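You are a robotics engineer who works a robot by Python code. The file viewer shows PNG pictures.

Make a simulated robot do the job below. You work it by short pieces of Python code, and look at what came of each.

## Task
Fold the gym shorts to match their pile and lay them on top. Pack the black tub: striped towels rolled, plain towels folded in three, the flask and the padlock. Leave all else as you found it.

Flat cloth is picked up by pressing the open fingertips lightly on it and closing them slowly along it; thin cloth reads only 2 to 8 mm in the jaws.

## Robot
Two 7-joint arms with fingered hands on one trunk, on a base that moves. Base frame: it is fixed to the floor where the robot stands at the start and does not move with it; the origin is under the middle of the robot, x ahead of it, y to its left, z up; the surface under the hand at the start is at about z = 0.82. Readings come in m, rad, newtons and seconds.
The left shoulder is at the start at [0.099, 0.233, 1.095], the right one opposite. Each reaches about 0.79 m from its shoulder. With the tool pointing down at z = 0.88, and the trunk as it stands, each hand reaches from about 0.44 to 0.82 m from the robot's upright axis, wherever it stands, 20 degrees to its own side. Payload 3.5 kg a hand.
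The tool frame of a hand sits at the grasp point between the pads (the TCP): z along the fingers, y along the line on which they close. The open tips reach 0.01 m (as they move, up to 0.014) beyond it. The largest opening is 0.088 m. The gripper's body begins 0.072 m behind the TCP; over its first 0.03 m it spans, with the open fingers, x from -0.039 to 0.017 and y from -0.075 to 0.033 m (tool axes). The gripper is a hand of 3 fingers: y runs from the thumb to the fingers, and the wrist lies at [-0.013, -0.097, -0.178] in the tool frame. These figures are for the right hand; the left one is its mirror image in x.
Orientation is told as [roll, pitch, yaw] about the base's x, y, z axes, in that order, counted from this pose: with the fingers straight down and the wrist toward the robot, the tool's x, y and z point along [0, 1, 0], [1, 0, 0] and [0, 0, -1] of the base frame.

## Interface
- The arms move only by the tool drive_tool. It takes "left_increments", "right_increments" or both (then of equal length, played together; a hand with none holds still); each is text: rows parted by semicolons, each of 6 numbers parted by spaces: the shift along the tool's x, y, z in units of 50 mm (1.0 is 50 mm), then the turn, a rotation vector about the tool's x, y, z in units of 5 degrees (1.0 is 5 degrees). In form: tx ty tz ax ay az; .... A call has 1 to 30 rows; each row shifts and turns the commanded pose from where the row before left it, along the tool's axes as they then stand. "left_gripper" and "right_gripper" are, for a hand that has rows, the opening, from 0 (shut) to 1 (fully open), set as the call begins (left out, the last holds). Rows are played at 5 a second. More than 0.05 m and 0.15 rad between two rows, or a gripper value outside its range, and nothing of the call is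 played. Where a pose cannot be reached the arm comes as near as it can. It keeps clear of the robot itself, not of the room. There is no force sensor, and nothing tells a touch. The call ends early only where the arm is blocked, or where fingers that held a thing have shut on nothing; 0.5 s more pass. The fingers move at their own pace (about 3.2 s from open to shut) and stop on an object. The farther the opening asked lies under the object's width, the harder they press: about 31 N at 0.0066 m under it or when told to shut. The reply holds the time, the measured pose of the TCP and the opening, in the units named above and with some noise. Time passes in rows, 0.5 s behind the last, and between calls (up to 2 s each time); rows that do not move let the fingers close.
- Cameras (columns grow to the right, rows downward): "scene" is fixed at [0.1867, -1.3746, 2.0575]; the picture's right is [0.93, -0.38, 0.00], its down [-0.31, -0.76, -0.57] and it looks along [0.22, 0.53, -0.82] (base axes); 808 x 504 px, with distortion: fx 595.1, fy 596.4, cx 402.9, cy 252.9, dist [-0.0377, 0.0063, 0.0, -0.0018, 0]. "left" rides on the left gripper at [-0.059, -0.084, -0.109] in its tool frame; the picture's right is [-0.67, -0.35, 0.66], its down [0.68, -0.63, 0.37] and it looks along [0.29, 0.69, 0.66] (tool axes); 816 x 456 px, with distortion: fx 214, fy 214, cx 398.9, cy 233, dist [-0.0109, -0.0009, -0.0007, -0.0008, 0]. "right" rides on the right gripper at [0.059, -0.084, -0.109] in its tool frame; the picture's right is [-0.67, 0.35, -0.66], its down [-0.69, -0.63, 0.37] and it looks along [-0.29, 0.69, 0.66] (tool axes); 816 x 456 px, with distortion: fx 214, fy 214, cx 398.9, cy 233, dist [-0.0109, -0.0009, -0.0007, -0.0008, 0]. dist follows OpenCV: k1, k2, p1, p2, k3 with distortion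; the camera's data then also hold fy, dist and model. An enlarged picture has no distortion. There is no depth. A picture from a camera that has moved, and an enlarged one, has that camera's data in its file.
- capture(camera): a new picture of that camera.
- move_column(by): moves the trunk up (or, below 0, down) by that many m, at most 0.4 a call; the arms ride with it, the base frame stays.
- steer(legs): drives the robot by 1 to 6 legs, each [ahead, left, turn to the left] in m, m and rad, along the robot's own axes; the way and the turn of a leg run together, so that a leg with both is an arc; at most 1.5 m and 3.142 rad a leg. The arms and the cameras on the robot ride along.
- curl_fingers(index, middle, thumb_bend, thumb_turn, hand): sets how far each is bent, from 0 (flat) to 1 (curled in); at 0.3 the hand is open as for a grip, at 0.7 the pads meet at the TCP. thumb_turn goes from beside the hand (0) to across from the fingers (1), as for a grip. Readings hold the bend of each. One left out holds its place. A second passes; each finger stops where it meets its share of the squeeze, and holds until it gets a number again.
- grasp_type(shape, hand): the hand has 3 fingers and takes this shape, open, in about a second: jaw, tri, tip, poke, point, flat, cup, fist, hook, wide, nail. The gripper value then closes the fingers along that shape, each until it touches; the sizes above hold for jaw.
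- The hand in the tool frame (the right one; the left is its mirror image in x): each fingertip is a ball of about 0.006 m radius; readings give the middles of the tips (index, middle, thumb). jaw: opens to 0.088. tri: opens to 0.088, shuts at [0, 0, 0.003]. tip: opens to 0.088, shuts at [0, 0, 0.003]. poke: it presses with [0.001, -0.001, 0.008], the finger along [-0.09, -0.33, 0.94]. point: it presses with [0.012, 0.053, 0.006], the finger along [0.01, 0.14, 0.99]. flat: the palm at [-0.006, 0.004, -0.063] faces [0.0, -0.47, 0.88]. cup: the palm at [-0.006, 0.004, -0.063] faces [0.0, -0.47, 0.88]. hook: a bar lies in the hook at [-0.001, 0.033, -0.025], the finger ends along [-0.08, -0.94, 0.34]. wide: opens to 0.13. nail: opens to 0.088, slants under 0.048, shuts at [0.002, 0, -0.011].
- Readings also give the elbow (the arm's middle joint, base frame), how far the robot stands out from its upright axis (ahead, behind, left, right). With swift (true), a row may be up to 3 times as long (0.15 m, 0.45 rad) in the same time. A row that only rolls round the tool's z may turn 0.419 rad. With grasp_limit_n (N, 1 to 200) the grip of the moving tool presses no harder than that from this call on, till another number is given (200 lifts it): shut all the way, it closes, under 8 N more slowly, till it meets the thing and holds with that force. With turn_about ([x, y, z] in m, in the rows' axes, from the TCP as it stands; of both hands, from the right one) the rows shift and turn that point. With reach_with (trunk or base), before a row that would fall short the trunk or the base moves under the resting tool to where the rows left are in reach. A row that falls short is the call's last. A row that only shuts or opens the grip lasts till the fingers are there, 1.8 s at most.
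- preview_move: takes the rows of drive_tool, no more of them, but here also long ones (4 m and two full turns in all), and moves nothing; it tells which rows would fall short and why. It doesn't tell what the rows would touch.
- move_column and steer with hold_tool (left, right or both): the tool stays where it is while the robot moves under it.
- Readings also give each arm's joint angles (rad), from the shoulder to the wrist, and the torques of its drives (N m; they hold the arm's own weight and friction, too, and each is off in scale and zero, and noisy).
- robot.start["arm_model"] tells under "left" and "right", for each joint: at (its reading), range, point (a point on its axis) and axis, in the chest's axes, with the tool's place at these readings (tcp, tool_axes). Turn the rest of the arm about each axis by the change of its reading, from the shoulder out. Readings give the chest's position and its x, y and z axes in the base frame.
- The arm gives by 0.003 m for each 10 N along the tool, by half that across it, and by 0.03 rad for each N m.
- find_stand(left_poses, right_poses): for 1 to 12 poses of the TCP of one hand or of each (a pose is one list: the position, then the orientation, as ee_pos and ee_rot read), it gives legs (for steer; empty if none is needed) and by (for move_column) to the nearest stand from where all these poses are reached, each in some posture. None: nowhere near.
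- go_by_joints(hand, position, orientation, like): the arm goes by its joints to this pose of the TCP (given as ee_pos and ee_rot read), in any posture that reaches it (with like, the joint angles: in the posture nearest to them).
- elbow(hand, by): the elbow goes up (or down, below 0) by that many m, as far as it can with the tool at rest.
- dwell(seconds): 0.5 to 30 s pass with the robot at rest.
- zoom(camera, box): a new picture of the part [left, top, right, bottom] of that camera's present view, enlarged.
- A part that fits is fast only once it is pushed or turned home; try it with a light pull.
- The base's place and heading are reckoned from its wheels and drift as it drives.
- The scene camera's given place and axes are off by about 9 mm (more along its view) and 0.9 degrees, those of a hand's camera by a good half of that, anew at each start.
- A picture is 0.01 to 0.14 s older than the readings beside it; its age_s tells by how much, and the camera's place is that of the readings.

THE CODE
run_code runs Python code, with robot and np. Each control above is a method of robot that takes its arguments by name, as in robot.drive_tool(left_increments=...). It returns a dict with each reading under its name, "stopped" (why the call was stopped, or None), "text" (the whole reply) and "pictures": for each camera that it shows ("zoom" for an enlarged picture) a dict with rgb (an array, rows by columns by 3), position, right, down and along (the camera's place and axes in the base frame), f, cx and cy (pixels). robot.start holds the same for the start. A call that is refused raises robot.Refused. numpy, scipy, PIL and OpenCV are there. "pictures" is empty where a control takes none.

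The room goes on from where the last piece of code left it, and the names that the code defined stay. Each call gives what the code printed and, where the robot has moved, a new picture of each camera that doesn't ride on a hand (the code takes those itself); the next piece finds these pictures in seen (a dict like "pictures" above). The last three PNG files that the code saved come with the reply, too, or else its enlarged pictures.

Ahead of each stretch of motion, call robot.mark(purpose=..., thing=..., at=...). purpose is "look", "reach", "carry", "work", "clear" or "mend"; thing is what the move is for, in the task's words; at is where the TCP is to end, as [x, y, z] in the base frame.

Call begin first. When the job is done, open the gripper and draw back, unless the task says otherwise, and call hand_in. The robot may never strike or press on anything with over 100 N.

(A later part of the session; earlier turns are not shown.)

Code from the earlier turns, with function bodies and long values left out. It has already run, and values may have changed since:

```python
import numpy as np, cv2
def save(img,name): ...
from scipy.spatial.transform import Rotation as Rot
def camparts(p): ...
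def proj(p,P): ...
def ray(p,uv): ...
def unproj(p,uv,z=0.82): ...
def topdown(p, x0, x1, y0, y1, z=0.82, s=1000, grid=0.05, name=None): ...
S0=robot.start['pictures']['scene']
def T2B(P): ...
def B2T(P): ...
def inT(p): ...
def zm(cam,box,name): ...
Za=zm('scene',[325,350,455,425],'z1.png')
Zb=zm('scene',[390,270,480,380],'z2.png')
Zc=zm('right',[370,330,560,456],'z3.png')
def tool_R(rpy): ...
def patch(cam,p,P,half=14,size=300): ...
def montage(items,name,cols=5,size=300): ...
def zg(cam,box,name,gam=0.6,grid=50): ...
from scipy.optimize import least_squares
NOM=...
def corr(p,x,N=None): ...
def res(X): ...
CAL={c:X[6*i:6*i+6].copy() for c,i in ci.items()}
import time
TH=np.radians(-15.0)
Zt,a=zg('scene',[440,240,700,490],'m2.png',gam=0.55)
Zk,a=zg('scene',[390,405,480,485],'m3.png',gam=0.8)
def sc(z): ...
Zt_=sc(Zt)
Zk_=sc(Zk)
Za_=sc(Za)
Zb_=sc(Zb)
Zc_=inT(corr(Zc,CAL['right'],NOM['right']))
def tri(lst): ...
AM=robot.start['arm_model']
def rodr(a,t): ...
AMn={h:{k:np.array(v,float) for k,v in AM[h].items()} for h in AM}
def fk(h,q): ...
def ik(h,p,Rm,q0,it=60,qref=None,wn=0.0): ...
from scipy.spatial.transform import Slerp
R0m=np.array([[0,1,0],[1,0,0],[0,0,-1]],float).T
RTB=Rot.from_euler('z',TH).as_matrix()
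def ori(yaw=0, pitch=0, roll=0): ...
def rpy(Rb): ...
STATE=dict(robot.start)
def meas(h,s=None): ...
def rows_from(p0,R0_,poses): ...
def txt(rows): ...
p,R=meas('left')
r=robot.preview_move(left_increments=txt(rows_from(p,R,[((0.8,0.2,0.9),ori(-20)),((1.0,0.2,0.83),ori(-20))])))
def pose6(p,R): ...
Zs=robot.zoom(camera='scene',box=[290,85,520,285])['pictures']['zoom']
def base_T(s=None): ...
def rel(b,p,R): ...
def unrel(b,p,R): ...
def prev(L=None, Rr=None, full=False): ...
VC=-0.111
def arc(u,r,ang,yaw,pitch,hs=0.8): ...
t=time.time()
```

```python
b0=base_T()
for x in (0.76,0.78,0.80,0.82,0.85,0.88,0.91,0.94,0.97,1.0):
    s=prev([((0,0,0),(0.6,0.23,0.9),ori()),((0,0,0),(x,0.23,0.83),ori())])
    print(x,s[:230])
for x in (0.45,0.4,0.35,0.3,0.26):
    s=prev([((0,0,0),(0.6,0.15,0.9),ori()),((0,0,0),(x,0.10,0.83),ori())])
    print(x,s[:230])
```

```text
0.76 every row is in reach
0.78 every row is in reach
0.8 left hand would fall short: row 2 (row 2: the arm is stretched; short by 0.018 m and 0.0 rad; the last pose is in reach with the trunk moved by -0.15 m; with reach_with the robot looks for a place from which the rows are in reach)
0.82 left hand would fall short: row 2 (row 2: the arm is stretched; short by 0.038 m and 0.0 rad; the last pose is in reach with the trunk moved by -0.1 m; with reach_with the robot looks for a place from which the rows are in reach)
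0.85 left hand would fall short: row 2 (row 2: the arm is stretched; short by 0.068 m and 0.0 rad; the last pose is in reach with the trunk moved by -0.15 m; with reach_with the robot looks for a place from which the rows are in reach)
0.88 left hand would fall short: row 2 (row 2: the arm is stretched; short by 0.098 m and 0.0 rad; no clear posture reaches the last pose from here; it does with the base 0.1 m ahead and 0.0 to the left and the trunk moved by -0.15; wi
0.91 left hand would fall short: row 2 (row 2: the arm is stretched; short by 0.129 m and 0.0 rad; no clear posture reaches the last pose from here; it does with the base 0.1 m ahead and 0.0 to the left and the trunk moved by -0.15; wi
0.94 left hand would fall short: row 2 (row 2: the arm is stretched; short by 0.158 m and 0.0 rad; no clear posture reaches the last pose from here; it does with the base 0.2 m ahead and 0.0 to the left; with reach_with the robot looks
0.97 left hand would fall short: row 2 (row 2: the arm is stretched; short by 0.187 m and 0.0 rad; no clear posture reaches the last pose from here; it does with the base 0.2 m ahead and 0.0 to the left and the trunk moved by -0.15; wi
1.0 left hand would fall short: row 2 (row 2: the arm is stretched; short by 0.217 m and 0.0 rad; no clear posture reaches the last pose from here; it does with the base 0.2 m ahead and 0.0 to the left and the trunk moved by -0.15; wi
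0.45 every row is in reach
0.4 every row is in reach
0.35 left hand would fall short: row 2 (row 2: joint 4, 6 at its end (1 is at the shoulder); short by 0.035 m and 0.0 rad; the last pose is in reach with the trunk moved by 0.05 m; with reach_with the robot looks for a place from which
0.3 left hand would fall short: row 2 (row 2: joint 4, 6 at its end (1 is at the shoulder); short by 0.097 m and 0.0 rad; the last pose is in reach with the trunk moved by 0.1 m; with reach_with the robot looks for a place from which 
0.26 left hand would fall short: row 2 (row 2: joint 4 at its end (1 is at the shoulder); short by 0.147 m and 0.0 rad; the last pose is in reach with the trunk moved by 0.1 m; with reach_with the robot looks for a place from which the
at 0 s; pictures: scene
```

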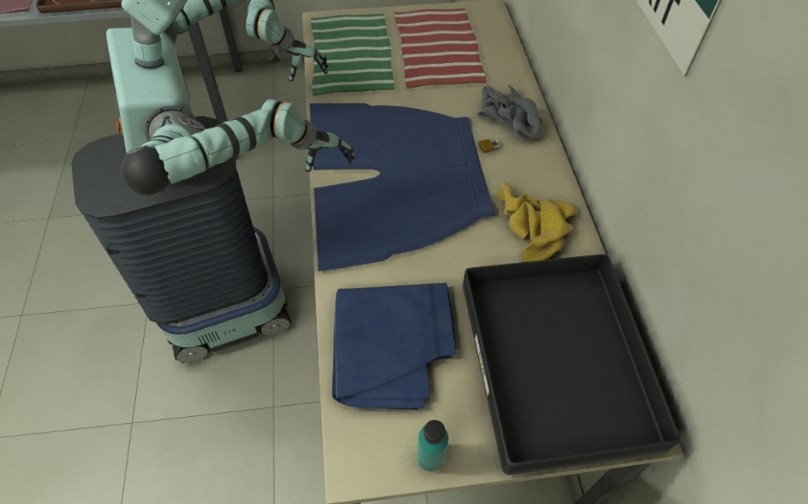

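```python
def chestT(s=None):
    s=s or STATE; x,y,h=s['robot x, y, heading']; Rz=Rot.from_euler('z',h).as_matrix()
    return Rz.T@(np.array(s['chest position'])-[x,y,0]), Rz.T@np.array(s['chest axes']).T
CH0=chestT(); print(CH0)
def fkv(h,Q):
    A=AMn[h]; n=len(Q); R=np.tile(np.eye(3),(n,1,1)); t=np.zeros((n,3)); P=[]
    for i in range(7):
        a=A['axis'][i]/np.linalg.norm(A['axis'][i]); p=A['point'][i]
        P.append(R@p+t)
        K=np.array([[0,-a[2],a[1]],[a[2],0,-a[0]],[-a[1],a[0],0]]); th=(Q[:,i]-A['at'][i])[:,None,None]
        Ri=np.eye(3)+np.sin(th)*K+(1-np.cos(th))*(K@K)
        t=t+np.einsum('nij,nj->ni',R,p-Ri@p); R=R@Ri
    return R@A['tcp']+t,R@A['tool_axes'].T,np.stack(P,1)
def spheres(h,p,R,P):
    S=[];rad=[]
    for a,b,n,r in ((P[:,1],P[:,3],5,0.055),(P[:,3],P[:,5],5,0.048),(P[:,6],p-0.02*R[:,:,2],4,0.04)):
        for s in np.linspace(0,1,n): S.append(a+(b-a)*s); rad.append(r)
    S.append(p+R@np.array([0.059 if h=='right' else -0.059,-0.084,-0.109])); rad.append(0.03)
    return np.stack(S,1),np.array(rad)
BODY=np.array([[-0.01,y,z] for y in (-0.11,0,0.11) for z in (0,-0.1,-0.2)]+[[0.0,0,0.15],[0.03,0,0.28]])
def body_front(H):
    c=np.array([[0.205,0.10],[0.17,0.165],[0.12,0.19],[-0.17,0.18],[-0.225,0.1]]); c=np.r_[c,c*[1,-1]]
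    a=np.radians(H); return (c[:,0]*np.cos(a)-c[:,1]*np.sin(a)).max()
def stage_res(QL,QR,B,TL,TR,CH,wo=3.0):
    # B: n x 3 bases, TL/TR: (n x 3, n x 3 x 3)
    out=[];sp={}
    Rz=Rot.from_euler('z',B[:,2:3],degrees=True).as_matrix(); Rc_=Rz@CH[1]; pc=Rz@CH[0]+np.c_[B[:,:2],np.zeros(len(B))]
    for h,Q,T in (('left',QL,TL),('right',QR,TR)):
        p,R,P=fkv(h,Q); S,rad=spheres(h,p,R,P); sp[h]=(S,rad)
        pw=np.einsum('nij,nj->ni',Rc_,p)+pc; Rw=Rc_@R
        out.append((pw-T[0])*200); out.append(Rot.from_matrix(Rw@T[1].transpose(0,2,1)).as_rotvec()*wo)
        lo,hi=AMn[h]['range'].T; mg=np.array([.2,.2,.2,.2,.2,.25,.3]); lo2=lo+mg; lo2[3]=0.6
        out.append((np.maximum(0,lo2-Q)+np.maximum(0,Q-hi+mg))*5)
        d=np.linalg.norm(S[:,3:,None]-BODY[None,None],axis=3)-rad[3:,None]-0.085
        out.append(np.maximum(0,0.03-d.min(2))*50)
        zw=(np.einsum('nij,nkj->nki',Rc_,S)+pc[:,None])[:,:,2]-rad
        out.append(np.maximum(0,0.87-zw[:,:10])*50)
    d=np.linalg.norm(sp['left'][0][:,:,None]-sp['right'][0][:,None],axis=3)-sp['left'][1][:,None]-sp['right'][1][None]
    out.append(np.maximum(0,0.05-d.min(2))*50)
    return np.concatenate(out,1)
QN={'left':np.array([1.3,1.4,-1.0,1.6,1.9,-1.3,1.5]),'right':np.array([1.3,1.4,-1.0,1.6,1.9,-1.3,1.5])}
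print(fkv('left',QN['left'][None])[0],fkv('right',QN['right'][None])[0])
def lm(fun,x0,n,nq,it=60):
    return least_squares(fun,x0,max_nfev=it)
def design(farhand,yf,yn,flip,angs1,angs2,b1,b2,uf=0.81,un=0.5,CH=CH0,carry=False):
    angs=list(angs1)+list(angs2); n=len(angs)
    def tg(u,r,y):
        ps=[];Rs=[]
        for a in angs:
            p,R=arc(u,r,a,y,0); ps.append(p); Rs.append(Rot.from_euler('x',flip*a/180,degrees=True).as_matrix()@R)
        return np.array(ps),np.array(Rs)
    Tf=tg(uf,0.18,yf); Tn=tg(un,0.26,yn); TL,TR=(Tf,Tn) if farhand=='left' else (Tn,Tf)
    def fun(x):
        bb=x[:6].reshape(2,3)*[1,1,50]; B=np.array([bb[0]]*len(angs1)+[bb[1]]*len(angs2)); Q=x[6:].reshape(n,14)
        r=stage_res(Q[:,:7],Q[:,7:],B,TL,TR,CH)
        return np.r_[r.ravel(),np.diff(Q,axis=0).ravel()*0.15,[max(0,b[0]+body_front(b[2])-0.395)*200 for b in bb],(bb[1]-bb[0])*[.5,.5,.005]]
    x0=np.r_[np.array([b1,b2]).ravel()/np.tile([1,1,50],2),np.tile(np.r_[QN['left'],QN['right']],n)]
    s=least_squares(fun,x0,max_nfev=40)
    bb=s.x[:6].reshape(2,3)*[1,1,50]; Q=s.x[6:].reshape(n,14); B=np.array([bb[0]]*len(angs1)+[bb[1]]*len(angs2))
    r=stage_res(Q[:,:7],Q[:,7:],B,TL,TR,CH)
    return s.cost,bb,(r**2).sum(1),Q
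t=time.time()
for nm,args in (('A P',('left',-90,-90,40,(0,45,90),(90,135,180),(0.12,0.35,-45),(0.12,0,-45))),('B P',('right',90,90,30,(0,45,90),(90,135,180),(0.12,-0.2,45),(0.12,-0.6,45))),
   ('A Q',('left',0,0,45,(0,45,90),(90,135,180),(0.12,0.35,-35),(0.12,0,-35))),('B Q',('right',0,0,45,(0,45,90),(90,135,180),(0.12,-0.2,35),(0.12,-0.6,35)))):
    c,bb,rs,Q=design(*args); print(nm,round(c,2),bb.round(2).tolist(),rs.round(2),time.time()-t)
```

```text
(array([0.039 , 0.0002, 1.0837]), array([[ 0.975 ,  0.005 ,  0.2223],
       [-0.0046,  1.    , -0.0023],
       [-0.2223,  0.0012,  0.975 ]]))
[[ 0.5774  0.3194 -0.0379]] [[ 0.5773 -0.3171 -0.0371]]
A P 0.33 [[0.17, 0.37, -68.42], [0.17, 0.06, -60.74]] [0.31 0.   0.09 0.02 0.   0.01] 3.271434783935547
B P 0.45 [[0.17, -0.44, 66.0], [0.18, -0.72, 72.51]] [0.01 0.   0.02 0.14 0.03 0.35] 6.657392263412476
A Q 0.09 [[0.15, 0.18, -48.98], [0.14, -0.03, -51.53]] [0. 0. 0. 0. 0. 0.] 9.988958358764648
B Q 0.09 [[0.13, -0.31, 48.54], [0.14, -0.51, 47.36]] [0. 0. 0. 0. 0. 0.] 12.94591236114502
at 0 s; pictures: none, as the robot has not moved
```

```python
from scipy.interpolate import PchipInterpolator
print('other table legs',unproj(sc(S0),[(222,135),(238,71)],0.0))
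DRIFT=np.zeros(3)   # odometry -> true table frame: du,dv,dtheta(rad) about the origin
def o2t(p,R=None):
    Rz=Rot.from_euler('z',DRIFT[2]).as_matrix(); q=Rz@B2T(p)+[DRIFT[0],DRIFT[1],0]
    return q if R is None else (q,Rz@RTB.T@R)
def t2o(p):
    Rz=Rot.from_euler('z',DRIFT[2]).as_matrix(); return T2B(Rz.T@(np.array(p,float)-[DRIFT[0],DRIFT[1],0]))
def meas(h,s=None):
    s=s or STATE; return o2t(s[h+'_ee_pos'],tool_R(s[h+'_ee_rot']))
def base_T(s=None):
    s=s or STATE; x,y,h=s['robot x, y, heading']; ya=s['chest axes'][1]; h2=np.arctan2(-ya[0],ya[1])
    p=o2t([x,y,0]); return np.array([p[0],p[1],np.degrees(h2-TH+DRIFT[2])])
def angles(R): return Rot.from_matrix(R@R0m.T).as_euler('xyz',degrees=True)[::-1]
def tips(h,s=None):
    s=s or STATE; p,R=meas(h,s); return p+np.array(s[h+'_fingertips'])@R.T
CMD={'left':None,'right':None}
def show(hs=('left','right')):
    for h in hs:
        p,R=meas(h); e='' if CMD[h] is None else ' err(mm) %s'%np.round((p-CMD[h][0])*1000,1)
        print(h,np.round(p,4),'ypr',np.round(angles(R),1),'gap',STATE[h+'_finger_gap'],e,'q',np.round(STATE[h+'_joint angles'],2),'elbow',np.round(o2t(STATE[h+'_elbow']),2))
    print('base',np.round(base_T(),3),'t',STATE['time'],'stopped',STATE['stopped'])
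def upd(r):
    global STATE
    STATE=dict(STATE); STATE.update({k:v for k,v in r.items()})
    if r.get('stopped'): print('STOPPED:',r['stopped'])
    return r
def start_pose(h): return CMD[h] if CMD[h] is not None else meas(h)
def ang(Ra,Rb): return np.linalg.norm(Rot.from_matrix(Ra.T@Rb).as_rotvec())
def plan(W,v=0.04,w=0.12,ease=2.0,n=None,starts=None):
    # W: {hand: [(p,R),...]} of equal length -> {hand: rows' poses}
    F={h:[(starts or {}).get(h) or start_pose(h)]+[(np.array(p,float),R) for p,R in W[h]] for h in W}
    m=len(next(iter(F.values()))); vv=np.broadcast_to(v,(m-1,))
    ds=np.array([max(max(np.linalg.norm(F[h][i+1][0]-F[h][i][0])/vv[i],ang(F[h][i][1],F[h][i+1][1])/w,0.05) for h in F) for i in range(m-1)])
    s=np.r_[0,np.cumsum(ds)]; N=n or int(np.ceil(s[-1]+ease))
    while True:
        k=np.arange(N)+0.5; sp=np.minimum(1,np.minimum(k,N-k)/max(ease,1e-3)); ss=np.cumsum(sp); ss=ss/ss[-1]*s[-1]
        out={}; ok=True
        for h in F:
            P=np.array([e[0] for e in F[h]]); pp=PchipInterpolator(s,P)(ss) if m>2 else P[0]+np.outer(ss/s[-1],P[1]-P[0])
            RR=Slerp(s,Rot.from_matrix([e[1] for e in F[h]]))(np.clip(ss,0,s[-1])).as_matrix()
            out[h]=list(zip(pp,RR)); rw=np.array(rows_from(*F[h][0],out[h]))
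            if np.linalg.norm(rw[:,:3],axis=1).max()>0.985 or np.linalg.norm(rw[:,3:],axis=1).max()>1.69: ok=False
        if ok: return out
        N+=1
def play(D,gl=None,gr=None,check=True,**kw):
    n=len(next(iter(D.values()))); nc=int(np.ceil(n/30)); edges=np.linspace(0,n,nc+1).round().astype(int)
    for a,b in zip(edges[:-1],edges[1:]):
        args={h+'_increments':txt(rows_from(*start_pose(h),D[h][a:b])) for h in D}
        if check:
            t=robot.preview_move(**args)['text']
            if 'fall short' in t: raise RuntimeError(t)
        if gl is not None: args['left_gripper']=float(gl)
        if gr is not None: args['right_gripper']=float(gr)
        r=upd(robot.drive_tool(**args,**kw))
        for h in D: CMD[h]=D[h][b-1]
        if r['stopped'] or 'short' in r['text']:
            print(r['text'])
            for h in D: CMD[h]=None
            raise RuntimeError('stopped')
    return r
def mv(L=None,R=None,gl=None,gr=None,v=0.04,w=0.12,ease=2.0,n=None,**kw):
    W={h:x for h,x in (('left',L),('right',R)) if x is not None}
    return play(plan(W,v,w,ease,n),gl,gr,**kw)
def pv(L=None,R=None,v=0.04,w=0.12,ease=2.0):
    W={h:x for h,x in (('left',L),('right',R)) if x is not None}; D=plan(W,v,w,ease)
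    n=len(next(iter(D.values()))); idx=np.unique(np.linspace(0,n-1,min(n,30)).round().astype(int))
    return n,prev([D['left'][i] for i in idx] if L is not None else None,[D['right'][i] for i in idx] if R is not None else None)
def mark(purpose,thing,at): robot.mark(purpose=purpose,thing=thing,at=[round(float(x),3) for x in t2o(at)])
def leg(a,b):
    th=np.radians(b[2]-a[2]); d=Rot.from_euler('z',-a[2],degrees=True).as_matrix()[:2,:2]@(np.array(b[:2])-np.array(a[:2]))
    if abs(th)>1e-4:
        V=np.array([[np.sin(th),-(1-np.cos(th))],[1-np.cos(th),np.sin(th)]])/th; d=np.linalg.solve(V,d)
    return [float(d[0]),float(d[1]),float(th)]
def go(*bs,**kw):
    a=base_T(); legs=[]
    for b in bs: legs.append(leg(a,b)); a=b
    r=upd(robot.steer(legs=legs,**kw)); CMD['left']=CMD['right']=None
    return r
def ride(b,h,b0=None):
    return unrel(b,*rel(base_T() if b0 is None else b0,*meas(h)))
def flipR(yaw,a): return Rot.from_euler('x',a,degrees=True).as_matrix()@ori(yaw)
for b1,b2 in (((0.155,0.36,-66),(0.155,0.06,-59)),((0.15,0.33,-60),(0.15,0.03,-53)),((0.155,0.40,-66),(0.155,0.10,-59))):
  for yw in (-85,):
    l1=((0.80,0.0,0.94),flipR(yw,12)); r1=((0.51,0.02,1.0),flipR(yw,12))
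    l2=unrel(b2,*rel(b1,*l1)); r2=unrel(b2,*rel(b1,*r1))
    L=[(b1,(0.80,0.09,0.92),ori(yw)),(b1,(0.80,0.08,0.83),ori(yw)),(b1,(0.80,0.05,0.89),ori(yw)),(b1,*l1),(b2,(0.80,-0.27,0.89),flipR(yw,25)),(b2,(0.80,-0.30,0.84),flipR(yw,40)),(b2,(0.80,-0.34,0.89),flipR(yw,20))]
    Rr=[(b1,(0.51,0.16,0.92),ori(yw)),(b1,(0.51,0.15,0.83),ori(yw)),(b1,(0.51,0.10,0.92),ori(yw)),(b1,*r1),(b2,(0.51,-0.33,0.92),flipR(yw,25)),(b2,(0.51,-0.37,0.84),flipR(yw,40)),(b2,(0.51,-0.41,0.89),flipR(yw,20))]
    print(b1,b2,l2[0],r2[0],body_front(b1[2])+b1[0],body_front(b2[2])+b2[0],prev(L,Rr))
```

```text
other table legs [[-0.0681  1.004   0.    ]
 [-0.0081  1.5003  0.    ]]
(0.155, 0.36, -66) (0.155, 0.06, -59) [ 0.8391 -0.2187  0.94  ] [ 0.5488 -0.2342  1.    ] 0.3773820341211902 0.38398907735055776 right hand would fall short: row 1, 2, 3, 4, 5, 6, 7 (row 1: joint 2 at its end (1 is at the shoulder); short by 0.376 m and 0.192 rad; another posture of the arm reaches the last pose; with reach_with the robot looks for a place from which the rows are in reach)
(0.15, 0.33, -60) (0.15, 0.03, -53) [ 0.8354 -0.2183  0.94  ] [ 0.5451 -0.2338  1.    ] 0.3778941916244324 0.38408341309365157 left hand would fall short: row 6 (row 6: the arm is stretched; short by 0.004 m and 0.017 rad; another posture of the arm reaches the last pose; with reach_with the robot looks for a place from which the rows are in reach) | right hand would fall short: row 1, 2, 3, 4, 5, 6, 7 (row 1: joint 2 at its end (1 is at the shoulder); short by 0.365 m and 0.262 rad; the last pose is in reach with the trunk moved by -0.05 m; with reach_with the robot looks for a place from which the rows are in reach)
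(0.155, 0.4, -66) (0.155, 0.1, -59) [ 0.8439 -0.2184  0.94  ] [ 0.5537 -0.2339  1.    ] 0.3773820341211902 0.38398907735055776 left hand would fall short: row 6, 7 (row 6: the arm is stretched; short by 0.027 m and 0.122 rad; the last pose is in reach with the trunk moved by -0.05 m; with reach_with the robot looks for a place from which the rows are in reach) | right hand would fall short: row 1, 2, 3, 4, 5, 6, 7 (row 1: joint 2 at its end (1 is at the shoulder); short by 0.359 m and 0.192 rad; another posture of the arm reaches the last pose; with reach_with the robot looks for a place from which the rows are in reach)
at 0 s; pictures: scene
```

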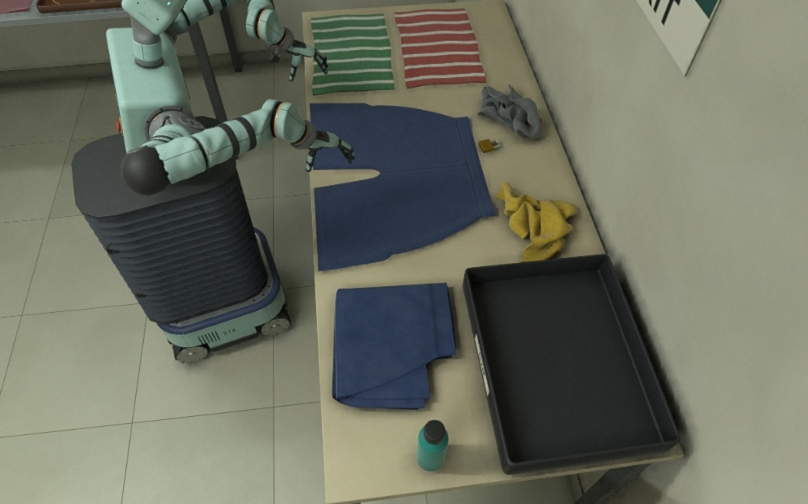

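```python
def design2(farhand,yf,yn,ff,fn,b1,b2,uf=0.80,un=0.51,CH=CH0,f0=0):
    rf,rn=0.185,0.26
    def fun(x,ret=False):
        bb=x[:6].reshape(2,3)*[1,1,50]; mf=x[6:9]; mn=x[9:12]; Q=x[12:].reshape(5,14)
        def tg(u,r,y,f,m):
            P1=(m,flipR(y-(bb[1,2]-bb[0,2])/2,f0+(f-f0)*0.4)); P2=unrel(bb[1],*rel(bb[0],*P1))
            ps=[(np.array([u,VC+r,0.83]),flipR(y,f0)),P1,P2,(np.array([u,VC-r*0.85,0.83+r*0.35]),flipR(y,f0+(f-f0)*0.75)),(np.array([u,VC-r,0.84]),flipR(y,f))]
            ex=[]
            for P in (P1[0],P2[0]): ex+=[(P[0]-u)*15,max(0,np.hypot(P[1]-VC,P[2]-0.83)-0.88*r)*200,max(0,0.62*r-(P[2]-0.83))*100]
            return (np.array([e[0] for e in ps]),np.array([e[1] for e in ps])),ex
        Tf,e1=tg(uf,rf,yf,ff,mf); Tn,e2=tg(un,rn,yn,fn,mn); TL,TR=(Tf,Tn) if farhand=='left' else (Tn,Tf)
        B=np.array([bb[0]]*2+[bb[1]]*3)
        r=stage_res(Q[:,:7],Q[:,7:],B,TL,TR,CH,wo=20)
        if ret: return bb,(r**2).sum(1),Q,TL,TR
        return np.r_[r.ravel(),e1,e2,np.diff(Q,axis=0).ravel()*0.15,[max(0,b[0]+body_front(b[2])-0.39)*200 for b in bb],(bb[1]-bb[0])*[.5,.5,.005]]
    x0=np.r_[np.array([b1,b2]).ravel()/np.tile([1,1,50],2),uf,0,0.95,un,0,1.0,np.tile(np.r_[QN['left'],QN['right']],5)]
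    s=least_squares(fun,x0,max_nfev=50)
    return (s.cost,)+fun(s.x,True)
DES={}
for nm,args in (('A P P',('left',-90,-90,35,35,(0.12,0.4,-55),(0.12,0.1,-50))),('A P Pin',('left',-90,90,35,30,(0.15,0.15,-25),(0.15,-0.1,-25))),
   ('A P75 Pin',('left',-70,75,35,30,(0.15,0.15,-25),(0.15,-0.1,-25))),
   ('B P P',('right',90,90,30,30,(0.12,-0.4,55),(0.12,-0.7,60))),('B P Pin',('right',90,-90,30,35,(0.15,-0.15,25),(0.15,-0.35,25))),
   ('A Q Q',('left',0,0,60,45,(0.12,0.25,-40),(0.12,0,-35))),('B Q Q',('right',0,0,45,60,(0.12,-0.3,35),(0.12,-0.55,40))),
   ('A P Q',('left',-90,0,35,45,(0.12,0.25,-40),(0.12,0,-35)))):
    DES[nm]=d=design2(*args); print(nm,round(d[0],2),d[1].round(2).tolist(),d[2].round(2),d[4][0][1:3].round(2).tolist(),d[5][0][1:3].round(2).tolist())
```

```text
A P P 0.41 [[0.17, 0.42, -73.51], [0.1, -0.02, -55.42]] [0.51 0.   0.   0.   0.02] [[0.79, 0.01, 0.94], [0.82, -0.23, 0.94]] [[0.5, 0.05, 0.99], [0.52, -0.27, 0.99]]
A P Pin 0.04 [[0.15, -0.02, -13.47], [0.16, -0.26, -12.85]] [0. 0. 0. 0. 0.] [[0.8, 0.0, 0.94], [0.8, -0.23, 0.94]] [[0.51, -0.0, 0.99], [0.51, -0.24, 0.99]]
A P75 Pin 0.04 [[0.12, 0.05, -23.8], [0.12, -0.18, -23.56]] [0. 0. 0. 0. 0.] [[0.8, 0.0, 0.94], [0.8, -0.23, 0.94]] [[0.51, -0.0, 0.99], [0.51, -0.24, 0.99]]
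B P P 0.83 [[0.14, -0.38, 61.54], [0.17, -0.74, 72.61]] [0.05 0.   0.   0.01 0.84] [[0.53, 0.02, 0.99], [0.49, -0.27, 0.99]] [[0.83, 0.01, 0.94], [0.78, -0.23, 0.94]]
B P Pin 0.03 [[0.12, -0.16, 33.41], [0.11, -0.35, 29.68]] [0. 0. 0. 0. 0.] [[0.51, -0.0, 0.99], [0.51, -0.21, 0.99]] [[0.8, 0.0, 0.94], [0.8, -0.23, 0.94]]
A Q Q 0.06 [[0.16, 0.12, -34.07], [0.15, -0.18, -28.05]] [0. 0. 0. 0. 0.] [[0.8, 0.0, 0.94], [0.8, -0.23, 0.94]] [[0.51, 0.0, 0.99], [0.51, -0.26, 0.99]]
B Q Q 0.05 [[0.13, -0.32, 57.06], [0.16, -0.61, 62.52]] [0. 0. 0. 0. 0.] [[0.51, 0.05, 0.99], [0.51, -0.21, 0.99]] [[0.8, 0.0, 0.94], [0.8, -0.23, 0.94]]
A P Q 0.04 [[0.11, 0.16, -45.8], [0.11, -0.07, -45.89]] [0. 0. 0. 0. 0.] [[0.8, 0.0, 0.94], [0.8, -0.23, 0.94]] [[0.51, 0.01, 0.99], [0.51, -0.22, 0.99]]
at 0 s; pictures: none, as the robot has not moved
```

```python
print(DES['A P Pin'][3].round(2))
b1=(0.14,0.03,-20); b2=(0.14,-0.20,-20)
for yl,yr in ((-85,85),(-80,80)):
    l1=((0.80,0.005,0.945),flipR(yl,12)); r1=((0.51,0.005,1.0),flipR(yr,12))
    L=[(b1,(0.74,0.08,0.96),ori(-55)),(b1,(0.80,0.09,0.90),ori(yl)),(b1,(0.80,0.08,0.83),ori(yl)),(b1,(0.80,0.05,0.89),ori(yl)),(b1,*l1),(b2,(0.80,-0.27,0.89),flipR(yl,25)),(b2,(0.80,-0.30,0.84),flipR(yl,40)),(b2,(0.80,-0.34,0.89),flipR(yl,20))]
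    Rr=[(b1,(0.55,-0.1,0.96),ori(35)),(b1,(0.51,0.16,0.90),ori(yr)),(b1,(0.51,0.15,0.83),ori(yr)),(b1,(0.51,0.10,0.92),ori(yr)),(b1,*r1),(b2,(0.51,-0.33,0.92),flipR(yr,25)),(b2,(0.51,-0.37,0.84),flipR(yr,30)),(b2,(0.51,-0.41,0.89),flipR(yr,20))]
    print(prev(L,Rr))
print(body_front(-20)+0.14, ride(b1,'left')[0],ride(b1,'right')[0])
```

```text
[[ 1.18  0.99 -0.82  1.22  2.25 -1.44 -0.62  1.62  0.04 -1.32  1.51  1.63 -1.07  0.25]
 [ 1.59  0.87 -1.02  1.14  2.28 -1.74 -0.2   1.65  0.67 -1.04  2.03  2.02 -1.07  0.17]
 [ 1.6   0.87 -1.02  1.14  2.29 -1.74 -0.2   1.69  0.69 -1.09  2.03  2.03 -1.01  0.14]
 [ 1.66  0.64 -1.17  0.95  2.17 -1.78 -0.15  1.24  0.97 -0.98  2.15  2.14 -0.9  -0.38]
 [ 1.67  0.39 -1.26  0.64  2.08 -1.78 -0.21  0.9   0.97 -0.91  2.03  2.31 -0.91 -0.85]]
every row is in reach
every row is in reach
0.3668390015936781 [ 0.5845 -0.113   0.985 ] [ 0.3896 -0.465   1.0324]
at 0 s; pictures: scene
```

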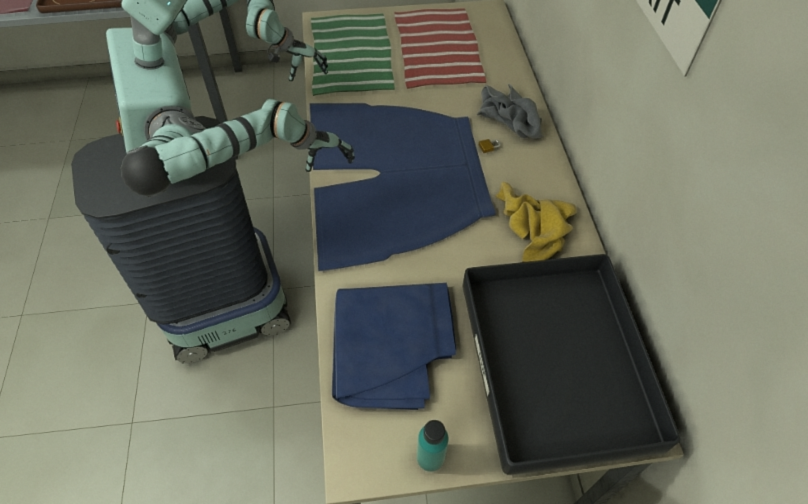

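```python
b1=(0.145,0.02,-20)
mark('reach','gym shorts',(0.83,0.085,0.87))
go(b1); show()
l1=((0.83,0.005,0.945),flipR(-85,12)); r1=((0.495,0.005,1.0),flipR(85,12)); bb=base_T(); b2=bb+[0,-0.23,0]
L=[(bb,(0.74,0.05,0.96),ori(-55)),(bb,(0.83,0.085,0.87),ori(-80)),(bb,(0.83,0.06,0.83),ori(-80)),(bb,*l1),(b2,(0.83,-0.26,0.89),flipR(-90,25)),(b2,(0.83,-0.28,0.84),flipR(-90,40)),(b2,(0.83,-0.33,0.87),flipR(-90,20))]
Rr=[(bb,(0.53,-0.12,0.96),ori(35)),(bb,(0.495,0.17,0.87),ori(85)),(bb,(0.495,0.15,0.83),ori(85)),(bb,*r1),(b2,(0.495,-0.33,0.92),flipR(90,25)),(b2,(0.495,-0.37,0.84),flipR(90,30)),(b2,(0.495,-0.41,0.89),flipR(90,20))]
print(prev(L,Rr))
```

```text
left [ 0.5879 -0.1227  0.986 ] ypr [-19.8   0.1   0.2] gap 0.0876  q [ 1.8   0.76 -1.14  2.1   1.87 -2.17  2.42] elbow [0.62 0.18 1.14]
right [ 0.3948 -0.4753  1.0329] ypr [-19.7   0.1   0.1] gap 0.0876  q [ 1.11  2.34 -0.78  2.31  2.09 -0.94  0.8 ] elbow [ 0.01 -0.44  1.25]
base [  0.143   0.017 -19.814] t 2.2 stopped None
left hand would fall short: row 6, 7 (row 6: the arm is stretched; short by 0.022 m and 0.105 rad; the last pose is in reach with the trunk moved by -0.15 m; with reach_with the robot looks for a place from which the rows are in reach)
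at 2 s; pictures: scene
```

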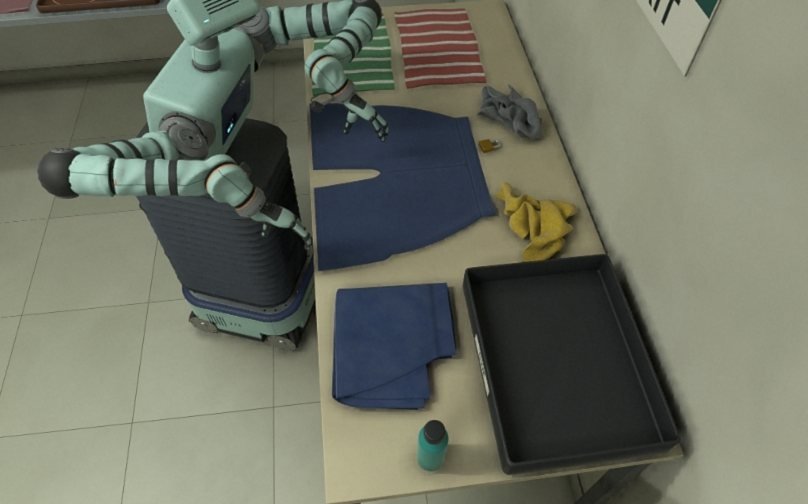

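```python
def cap(cam):
    p=robot.capture(camera=cam)['pictures'][cam]
    return fix(cam,p)
def fix(cam,p,N=None):
    if cam=='scene': return inT(corr(p,CAL['scene'],NOM['scene']))
    if N is None:
        Rt=tool_R(STATE[cam+'_ee_rot']); N=NOM[cam]@tool_R(robot.start[cam+'_ee_rot'])@Rt.T
    q=corr(p,CAL[cam],N); Rz=Rot.from_euler('z',DRIFT[2]-TH).as_matrix()
    q['position']=o2t(q['position'])
    for k in ('right','down','along'): q[k]=Rz@q[k]
    return q
def zoomT(cam,pts,pad=0.0):
    p=cap(cam); uv=proj(p,pts); H,W=p['rgb'].shape[:2]
    l,t=np.maximum(uv.min(0)-pad,0); r,b=np.minimum(uv.max(0)+pad,[W,H])
    return fix(cam,robot.zoom(camera=cam,box=[int(l),int(t),int(np.ceil(r)),int(np.ceil(b))])['pictures']['zoom'])
def gam(im,g): return np.clip(255*(im/255.)**g,0,255).astype(np.uint8)
def td(cam,u0,u1,v0,v1,z=0.824,s=None,name=None,g=0.8,grid=0.05,zoom=True):
    p=zoomT(cam,[[u,v,z] for u in (u0,u1) for v in (v0,v1)]) if cam=='scene' and zoom else cap(cam)
    p=dict(p); p['rgb']=gam(p['rgb'],g)
    s=s or min(1300/(v1-v0),900/(u1-u0))
    return topdown(p,u0,u1,v0,v1,z=z,s=s,name=name,grid=grid)
mark('reach','gym shorts',(0.82,0.085,0.83))
mv(L=[((0.74,0.03,0.97),ori(-50)),((0.82,0.087,0.865),ori(-78))],R=[((0.52,-0.14,0.97),ori(35)),((0.495,0.168,0.865),ori(87))],gl=0.48,gr=0.48)
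show(); print(STATE['left_fingertips'],STATE['right_fingertips'],STATE['left_bend'],STATE['chest position'])
a=td('left',0.4,1.0,-0.2,0.4,s=1100,g=0.6); b=td('right',0.4,1.0,-0.2,0.4,s=1100,g=0.6); c=topdown(sc(S0),0.4,1.0,-0.2,0.4,z=0.824,s=1100)
save(np.hstack([a,b,c]),'m.png')
save(np.vstack([gam(cap('left')['rgb'],0.7),gam(cap('right')['rgb'],0.7)]),'m2.png')
```

```text
left [0.8207 0.0879 0.8661] ypr [-78.1  -0.1   0.1] gap 0.0415  err(mm) [0.7 0.9 1.1] q [ 1.    0.96 -0.38  1.33  1.98 -1.61 -0.22] elbow [0.57 0.33 0.98]
right [0.495  0.1684 0.8655] ypr [87.  0.  0.] gap 0.0415  err(mm) [-0.   0.4  0.5] q [ 1.52 -0.06 -1.12  1.56  1.61 -1.37  0.33] elbow [ 0.44 -0.21  0.99]
base [  0.143   0.017 -19.793] t 7.3 stopped None
[[-0.0052, 0.0269, 0.0032], [0.009, 0.027, 0.0034], [-0.0001, -0.028, 0.0031]] [[0.0048, 0.0268, 0.0027], [-0.0089, 0.0273, 0.0032], [0.0001, -0.0286, 0.0036]] [0.51, 0.51, 0.52, 1.0] [0.179, -0.0395, 1.0836]
at 7 s; pictures: scene, m.png, m2.png
```

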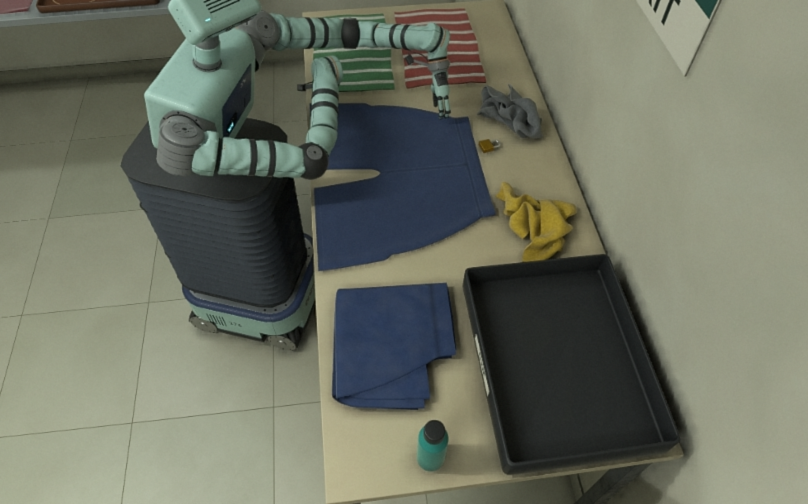

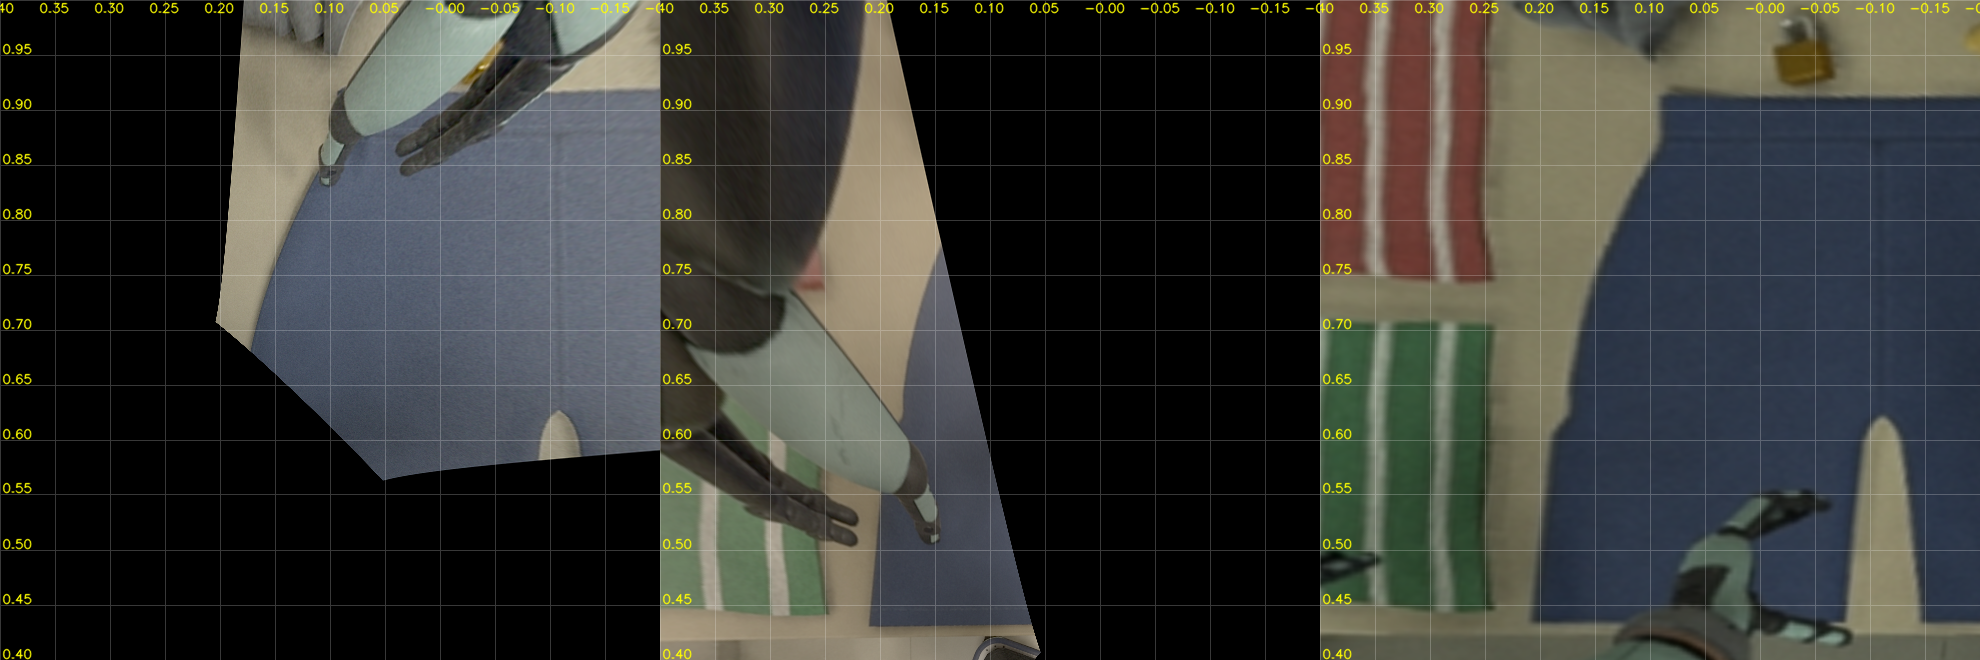

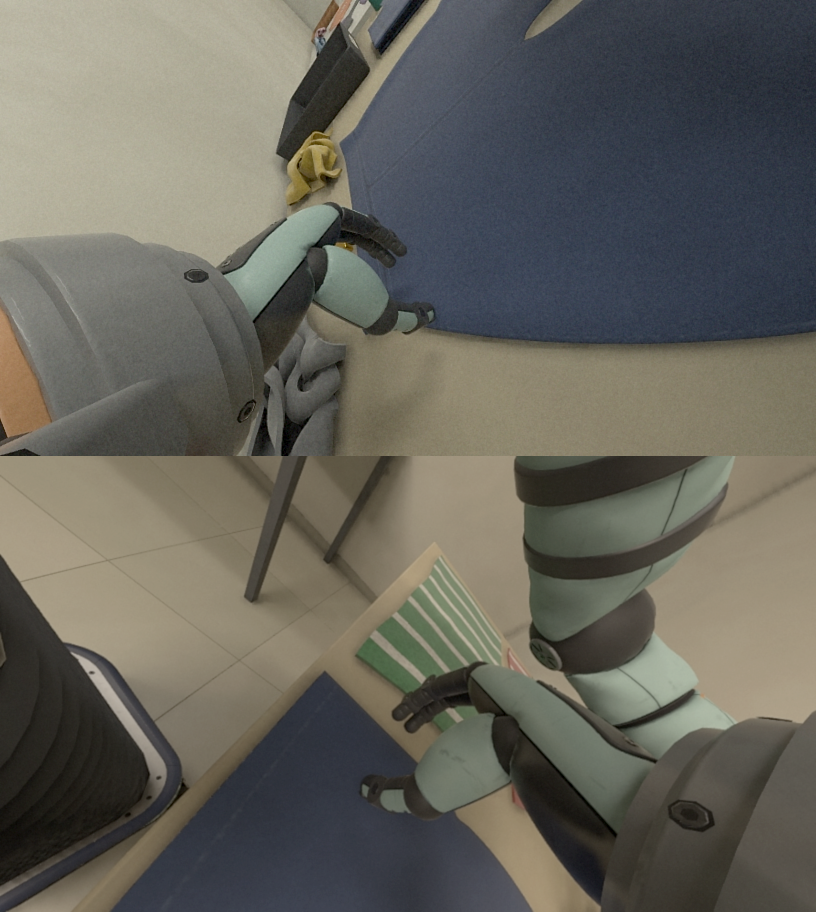

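```python
def tq(): print('tq L',STATE['left_joint torques'],'R',STATE['right_joint torques'])
tq()
mv(L=[((0.82,0.087,0.8295),ori(-78))],R=[((0.495,0.169,0.830),ori(87))],v=0.012,ease=1.5)
show(); tq(); print(tips('left'),tips('right'))
def handview(name='m2.png',g=0.65,box=(270,150,600,400)):
    ims=[]
    for h in ('left','right'):
        b=list(box) if h=='left' else [798-box[2],box[1],798-box[0],box[3]]
        ims.append(gam(robot.zoom(camera=h,box=b)['pictures']['zoom']['rgb'],g))
    save(np.hstack(ims),name)
handview()
```

```text
tq L [12.9, 7.56, 4.97, 2.42, 0.26, 0.24, 0.02] R [11.33, 0.4, 5.45, 1.05, 0.09, 0.33, 0.08]
left [0.8198 0.0879 0.8313] ypr [-78.1  -0.1   0.1] gap 0.0415  err(mm) [-0.2  0.9  1.8] q [ 0.94  0.92 -0.38  1.31  1.92 -1.55 -0.29] elbow [0.56 0.33 0.96]
right [0.4951 0.1694 0.832 ] ypr [87.   0.  -0.1] gap 0.0418  err(mm) [0.1 0.4 2. ] q [ 1.57 -0.03 -1.28  1.52  1.6  -1.15  0.27] elbow [ 0.45 -0.21  1.  ]
base [  0.143   0.017 -19.793] t 8.6 stopped None
tq L [12.21, 7.13, 3.79, 2.3, 0.12, 0.18, 0.05] R [10.99, 1.58, 4.43, 0.47, 0.09, 0.17, 0.06]
[[0.8203 0.0605 0.8281]
 [0.8342 0.0633 0.828 ]
 [0.8139 0.1152 0.8281]] [[0.4917 0.1964 0.8293]
 [0.5054 0.1962 0.8288]
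 [0.4935 0.1409 0.8284]]
at 9 s; pictures: scene, m2.png
```

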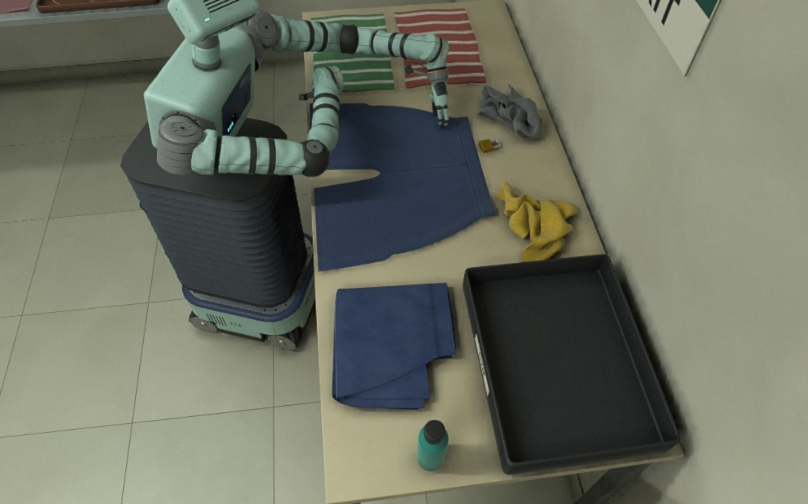

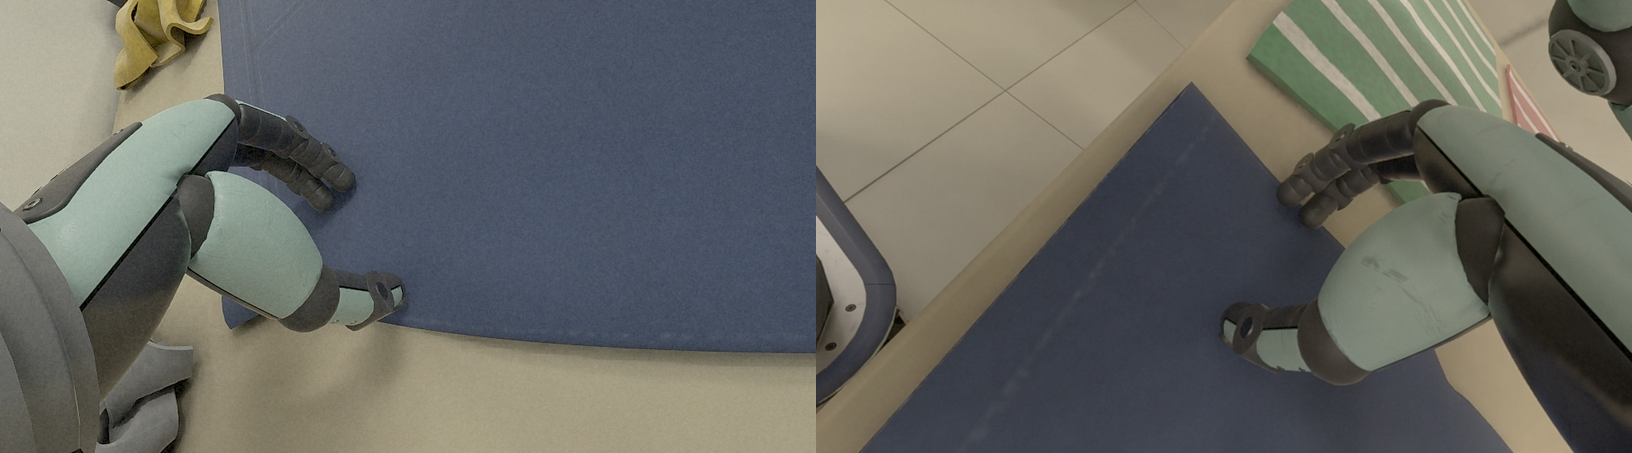

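```python
def pinch_rows(h,shift,n=8,dz=-0.001,extra=2):
    p,R=start_pose(h); y=R[:,1].copy(); y[2]=0; y/=np.linalg.norm(y)
    return [(p+y*shift*min(1,(i+1)/n)+[0,0,dz],R) for i in range(n+extra)]
mark('work','gym shorts',(0.824,0.068,0.829))
play({'left':pinch_rows('left',0.018),'right':pinch_rows('right',-0.018)},gl=0,gr=0)
show(); tq(); print(STATE['left_fingertips'],STATE['right_fingertips'])
handview()
```

```text
left [0.8231 0.0703 0.8326] ypr [-78.1  -0.1   0.1] gap 0.0  err(mm) [-0.6  0.9  4.1] q [ 0.98  0.89 -0.4   1.27  1.9  -1.55 -0.28] elbow [0.57 0.32 0.96]
right [0.4942 0.1527 0.8326] ypr [86.9  0.  -0.1] gap 0.0  err(mm) [0.2 1.7 3.6] q [ 1.56  0.03 -1.28  1.58  1.6  -1.16  0.28] elbow [ 0.45 -0.23  1.  ]
base [  0.143   0.017 -19.798] t 11.0 stopped None
tq L [9.9, 8.23, 3.21, 1.67, -0.45, -0.11, -0.06] R [9.44, 1.26, 2.9, 0.41, 0.1, -0.13, 0.18]
[[-0.0045, 0.0021, 0.003], [0.0108, 0.001, 0.0028], [0.0, -0.0099, 0.0027]] [[0.0067, 0.0019, 0.0038], [-0.01, 0.0022, 0.0028], [-0.0031, -0.0141, 0.0029]]
at 11 s; pictures: scene, m2.png
```

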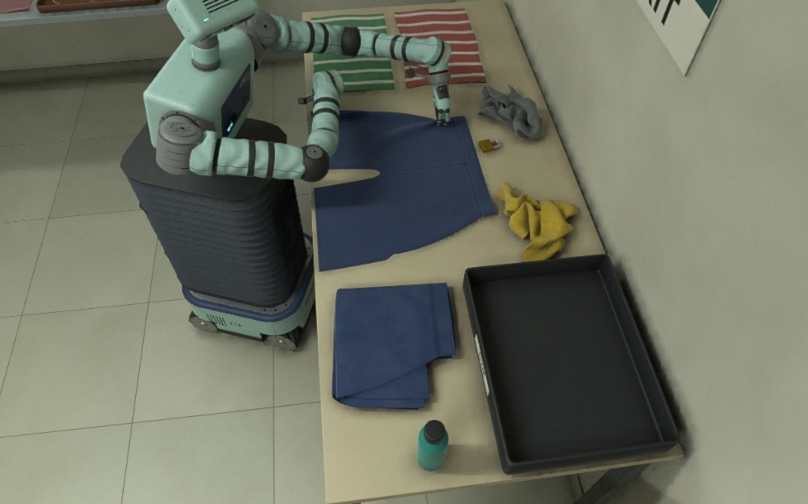

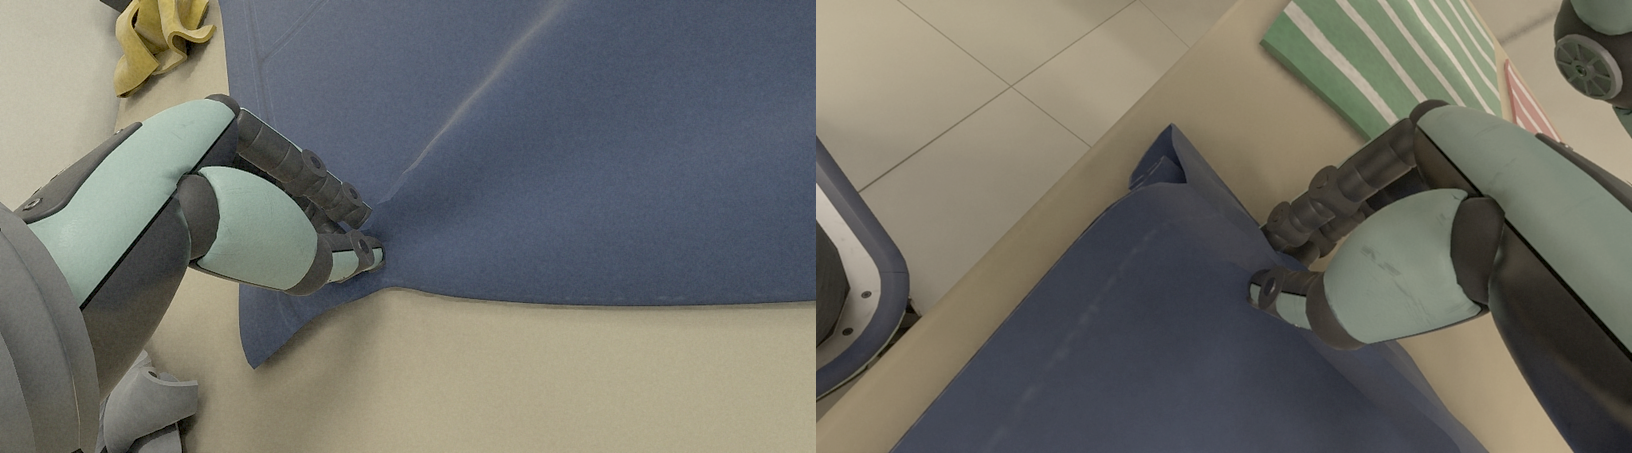

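```python
print(STATE['text'])
handview(box=(350,225,470,305),g=0.5)
td('scene',0.38,1.0,-0.5,0.3,name='t0.png');
```

```text
time: 11.0
left_ee_pos: [0.8133, -0.1451, 0.8326]
left_ee_rot: [0.002, -0.002, -1.625]
left_finger_gap: 0.0
left_shape: jaw
left_bend: [0.7, 0.71, 0.7, 1.0]
left_fingertips: [[-0.0045, 0.0021, 0.003], [0.0108, 0.001, 0.0028], [0.0, -0.0099, 0.0027]]
left_joint angles: [0.983, 0.887, -0.398, 1.272, 1.901, -1.546, -0.283]
left_joint torques: [9.9, 8.23, 3.21, 1.67, -0.45, -0.11, -0.06]
left_elbow: [0.634, 0.158, 0.965]
right_ee_pos: [0.5169, 0.0196, 0.8326]
right_ee_rot: [-0.002, 0.0, 1.255]
right_finger_gap: 0.0
right_shape: jaw
right_bend: [0.7, 0.71, 0.69, 1.0]
right_fingertips: [[0.0067, 0.0019, 0.0038], [-0.01, 0.0022, 0.0028], [-0.0031, -0.0141, 0.0029]]
right_joint angles: [1.56, 0.028, -1.281, 1.581, 1.602, -1.157, 0.279]
right_joint torques: [9.44, 1.26, 2.9, 0.41, 0.1, -0.13, 0.18]
right_elbow: [0.373, -0.335, 1.003]
left joints allow a turn about the tool's z of: [0.873, -2.269]
right joints allow a turn about the tool's z of: [1.222, -0.873]
trunk travel left (down, up): [-0.165, 0.29]
robot x, y, heading: [0.1423, -0.0208, -0.61]
stands out: [0.66, 0.25, 0.5, 0.31]
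chest position: [0.177, -0.0392, 1.0845]
chest axes: [[0.8008, -0.5568, -0.2208], [0.5707, 0.8212, -0.001], [0.1819, -0.1252, 0.9753]]
at 11 s; pictures: m2.png, t0.png
```

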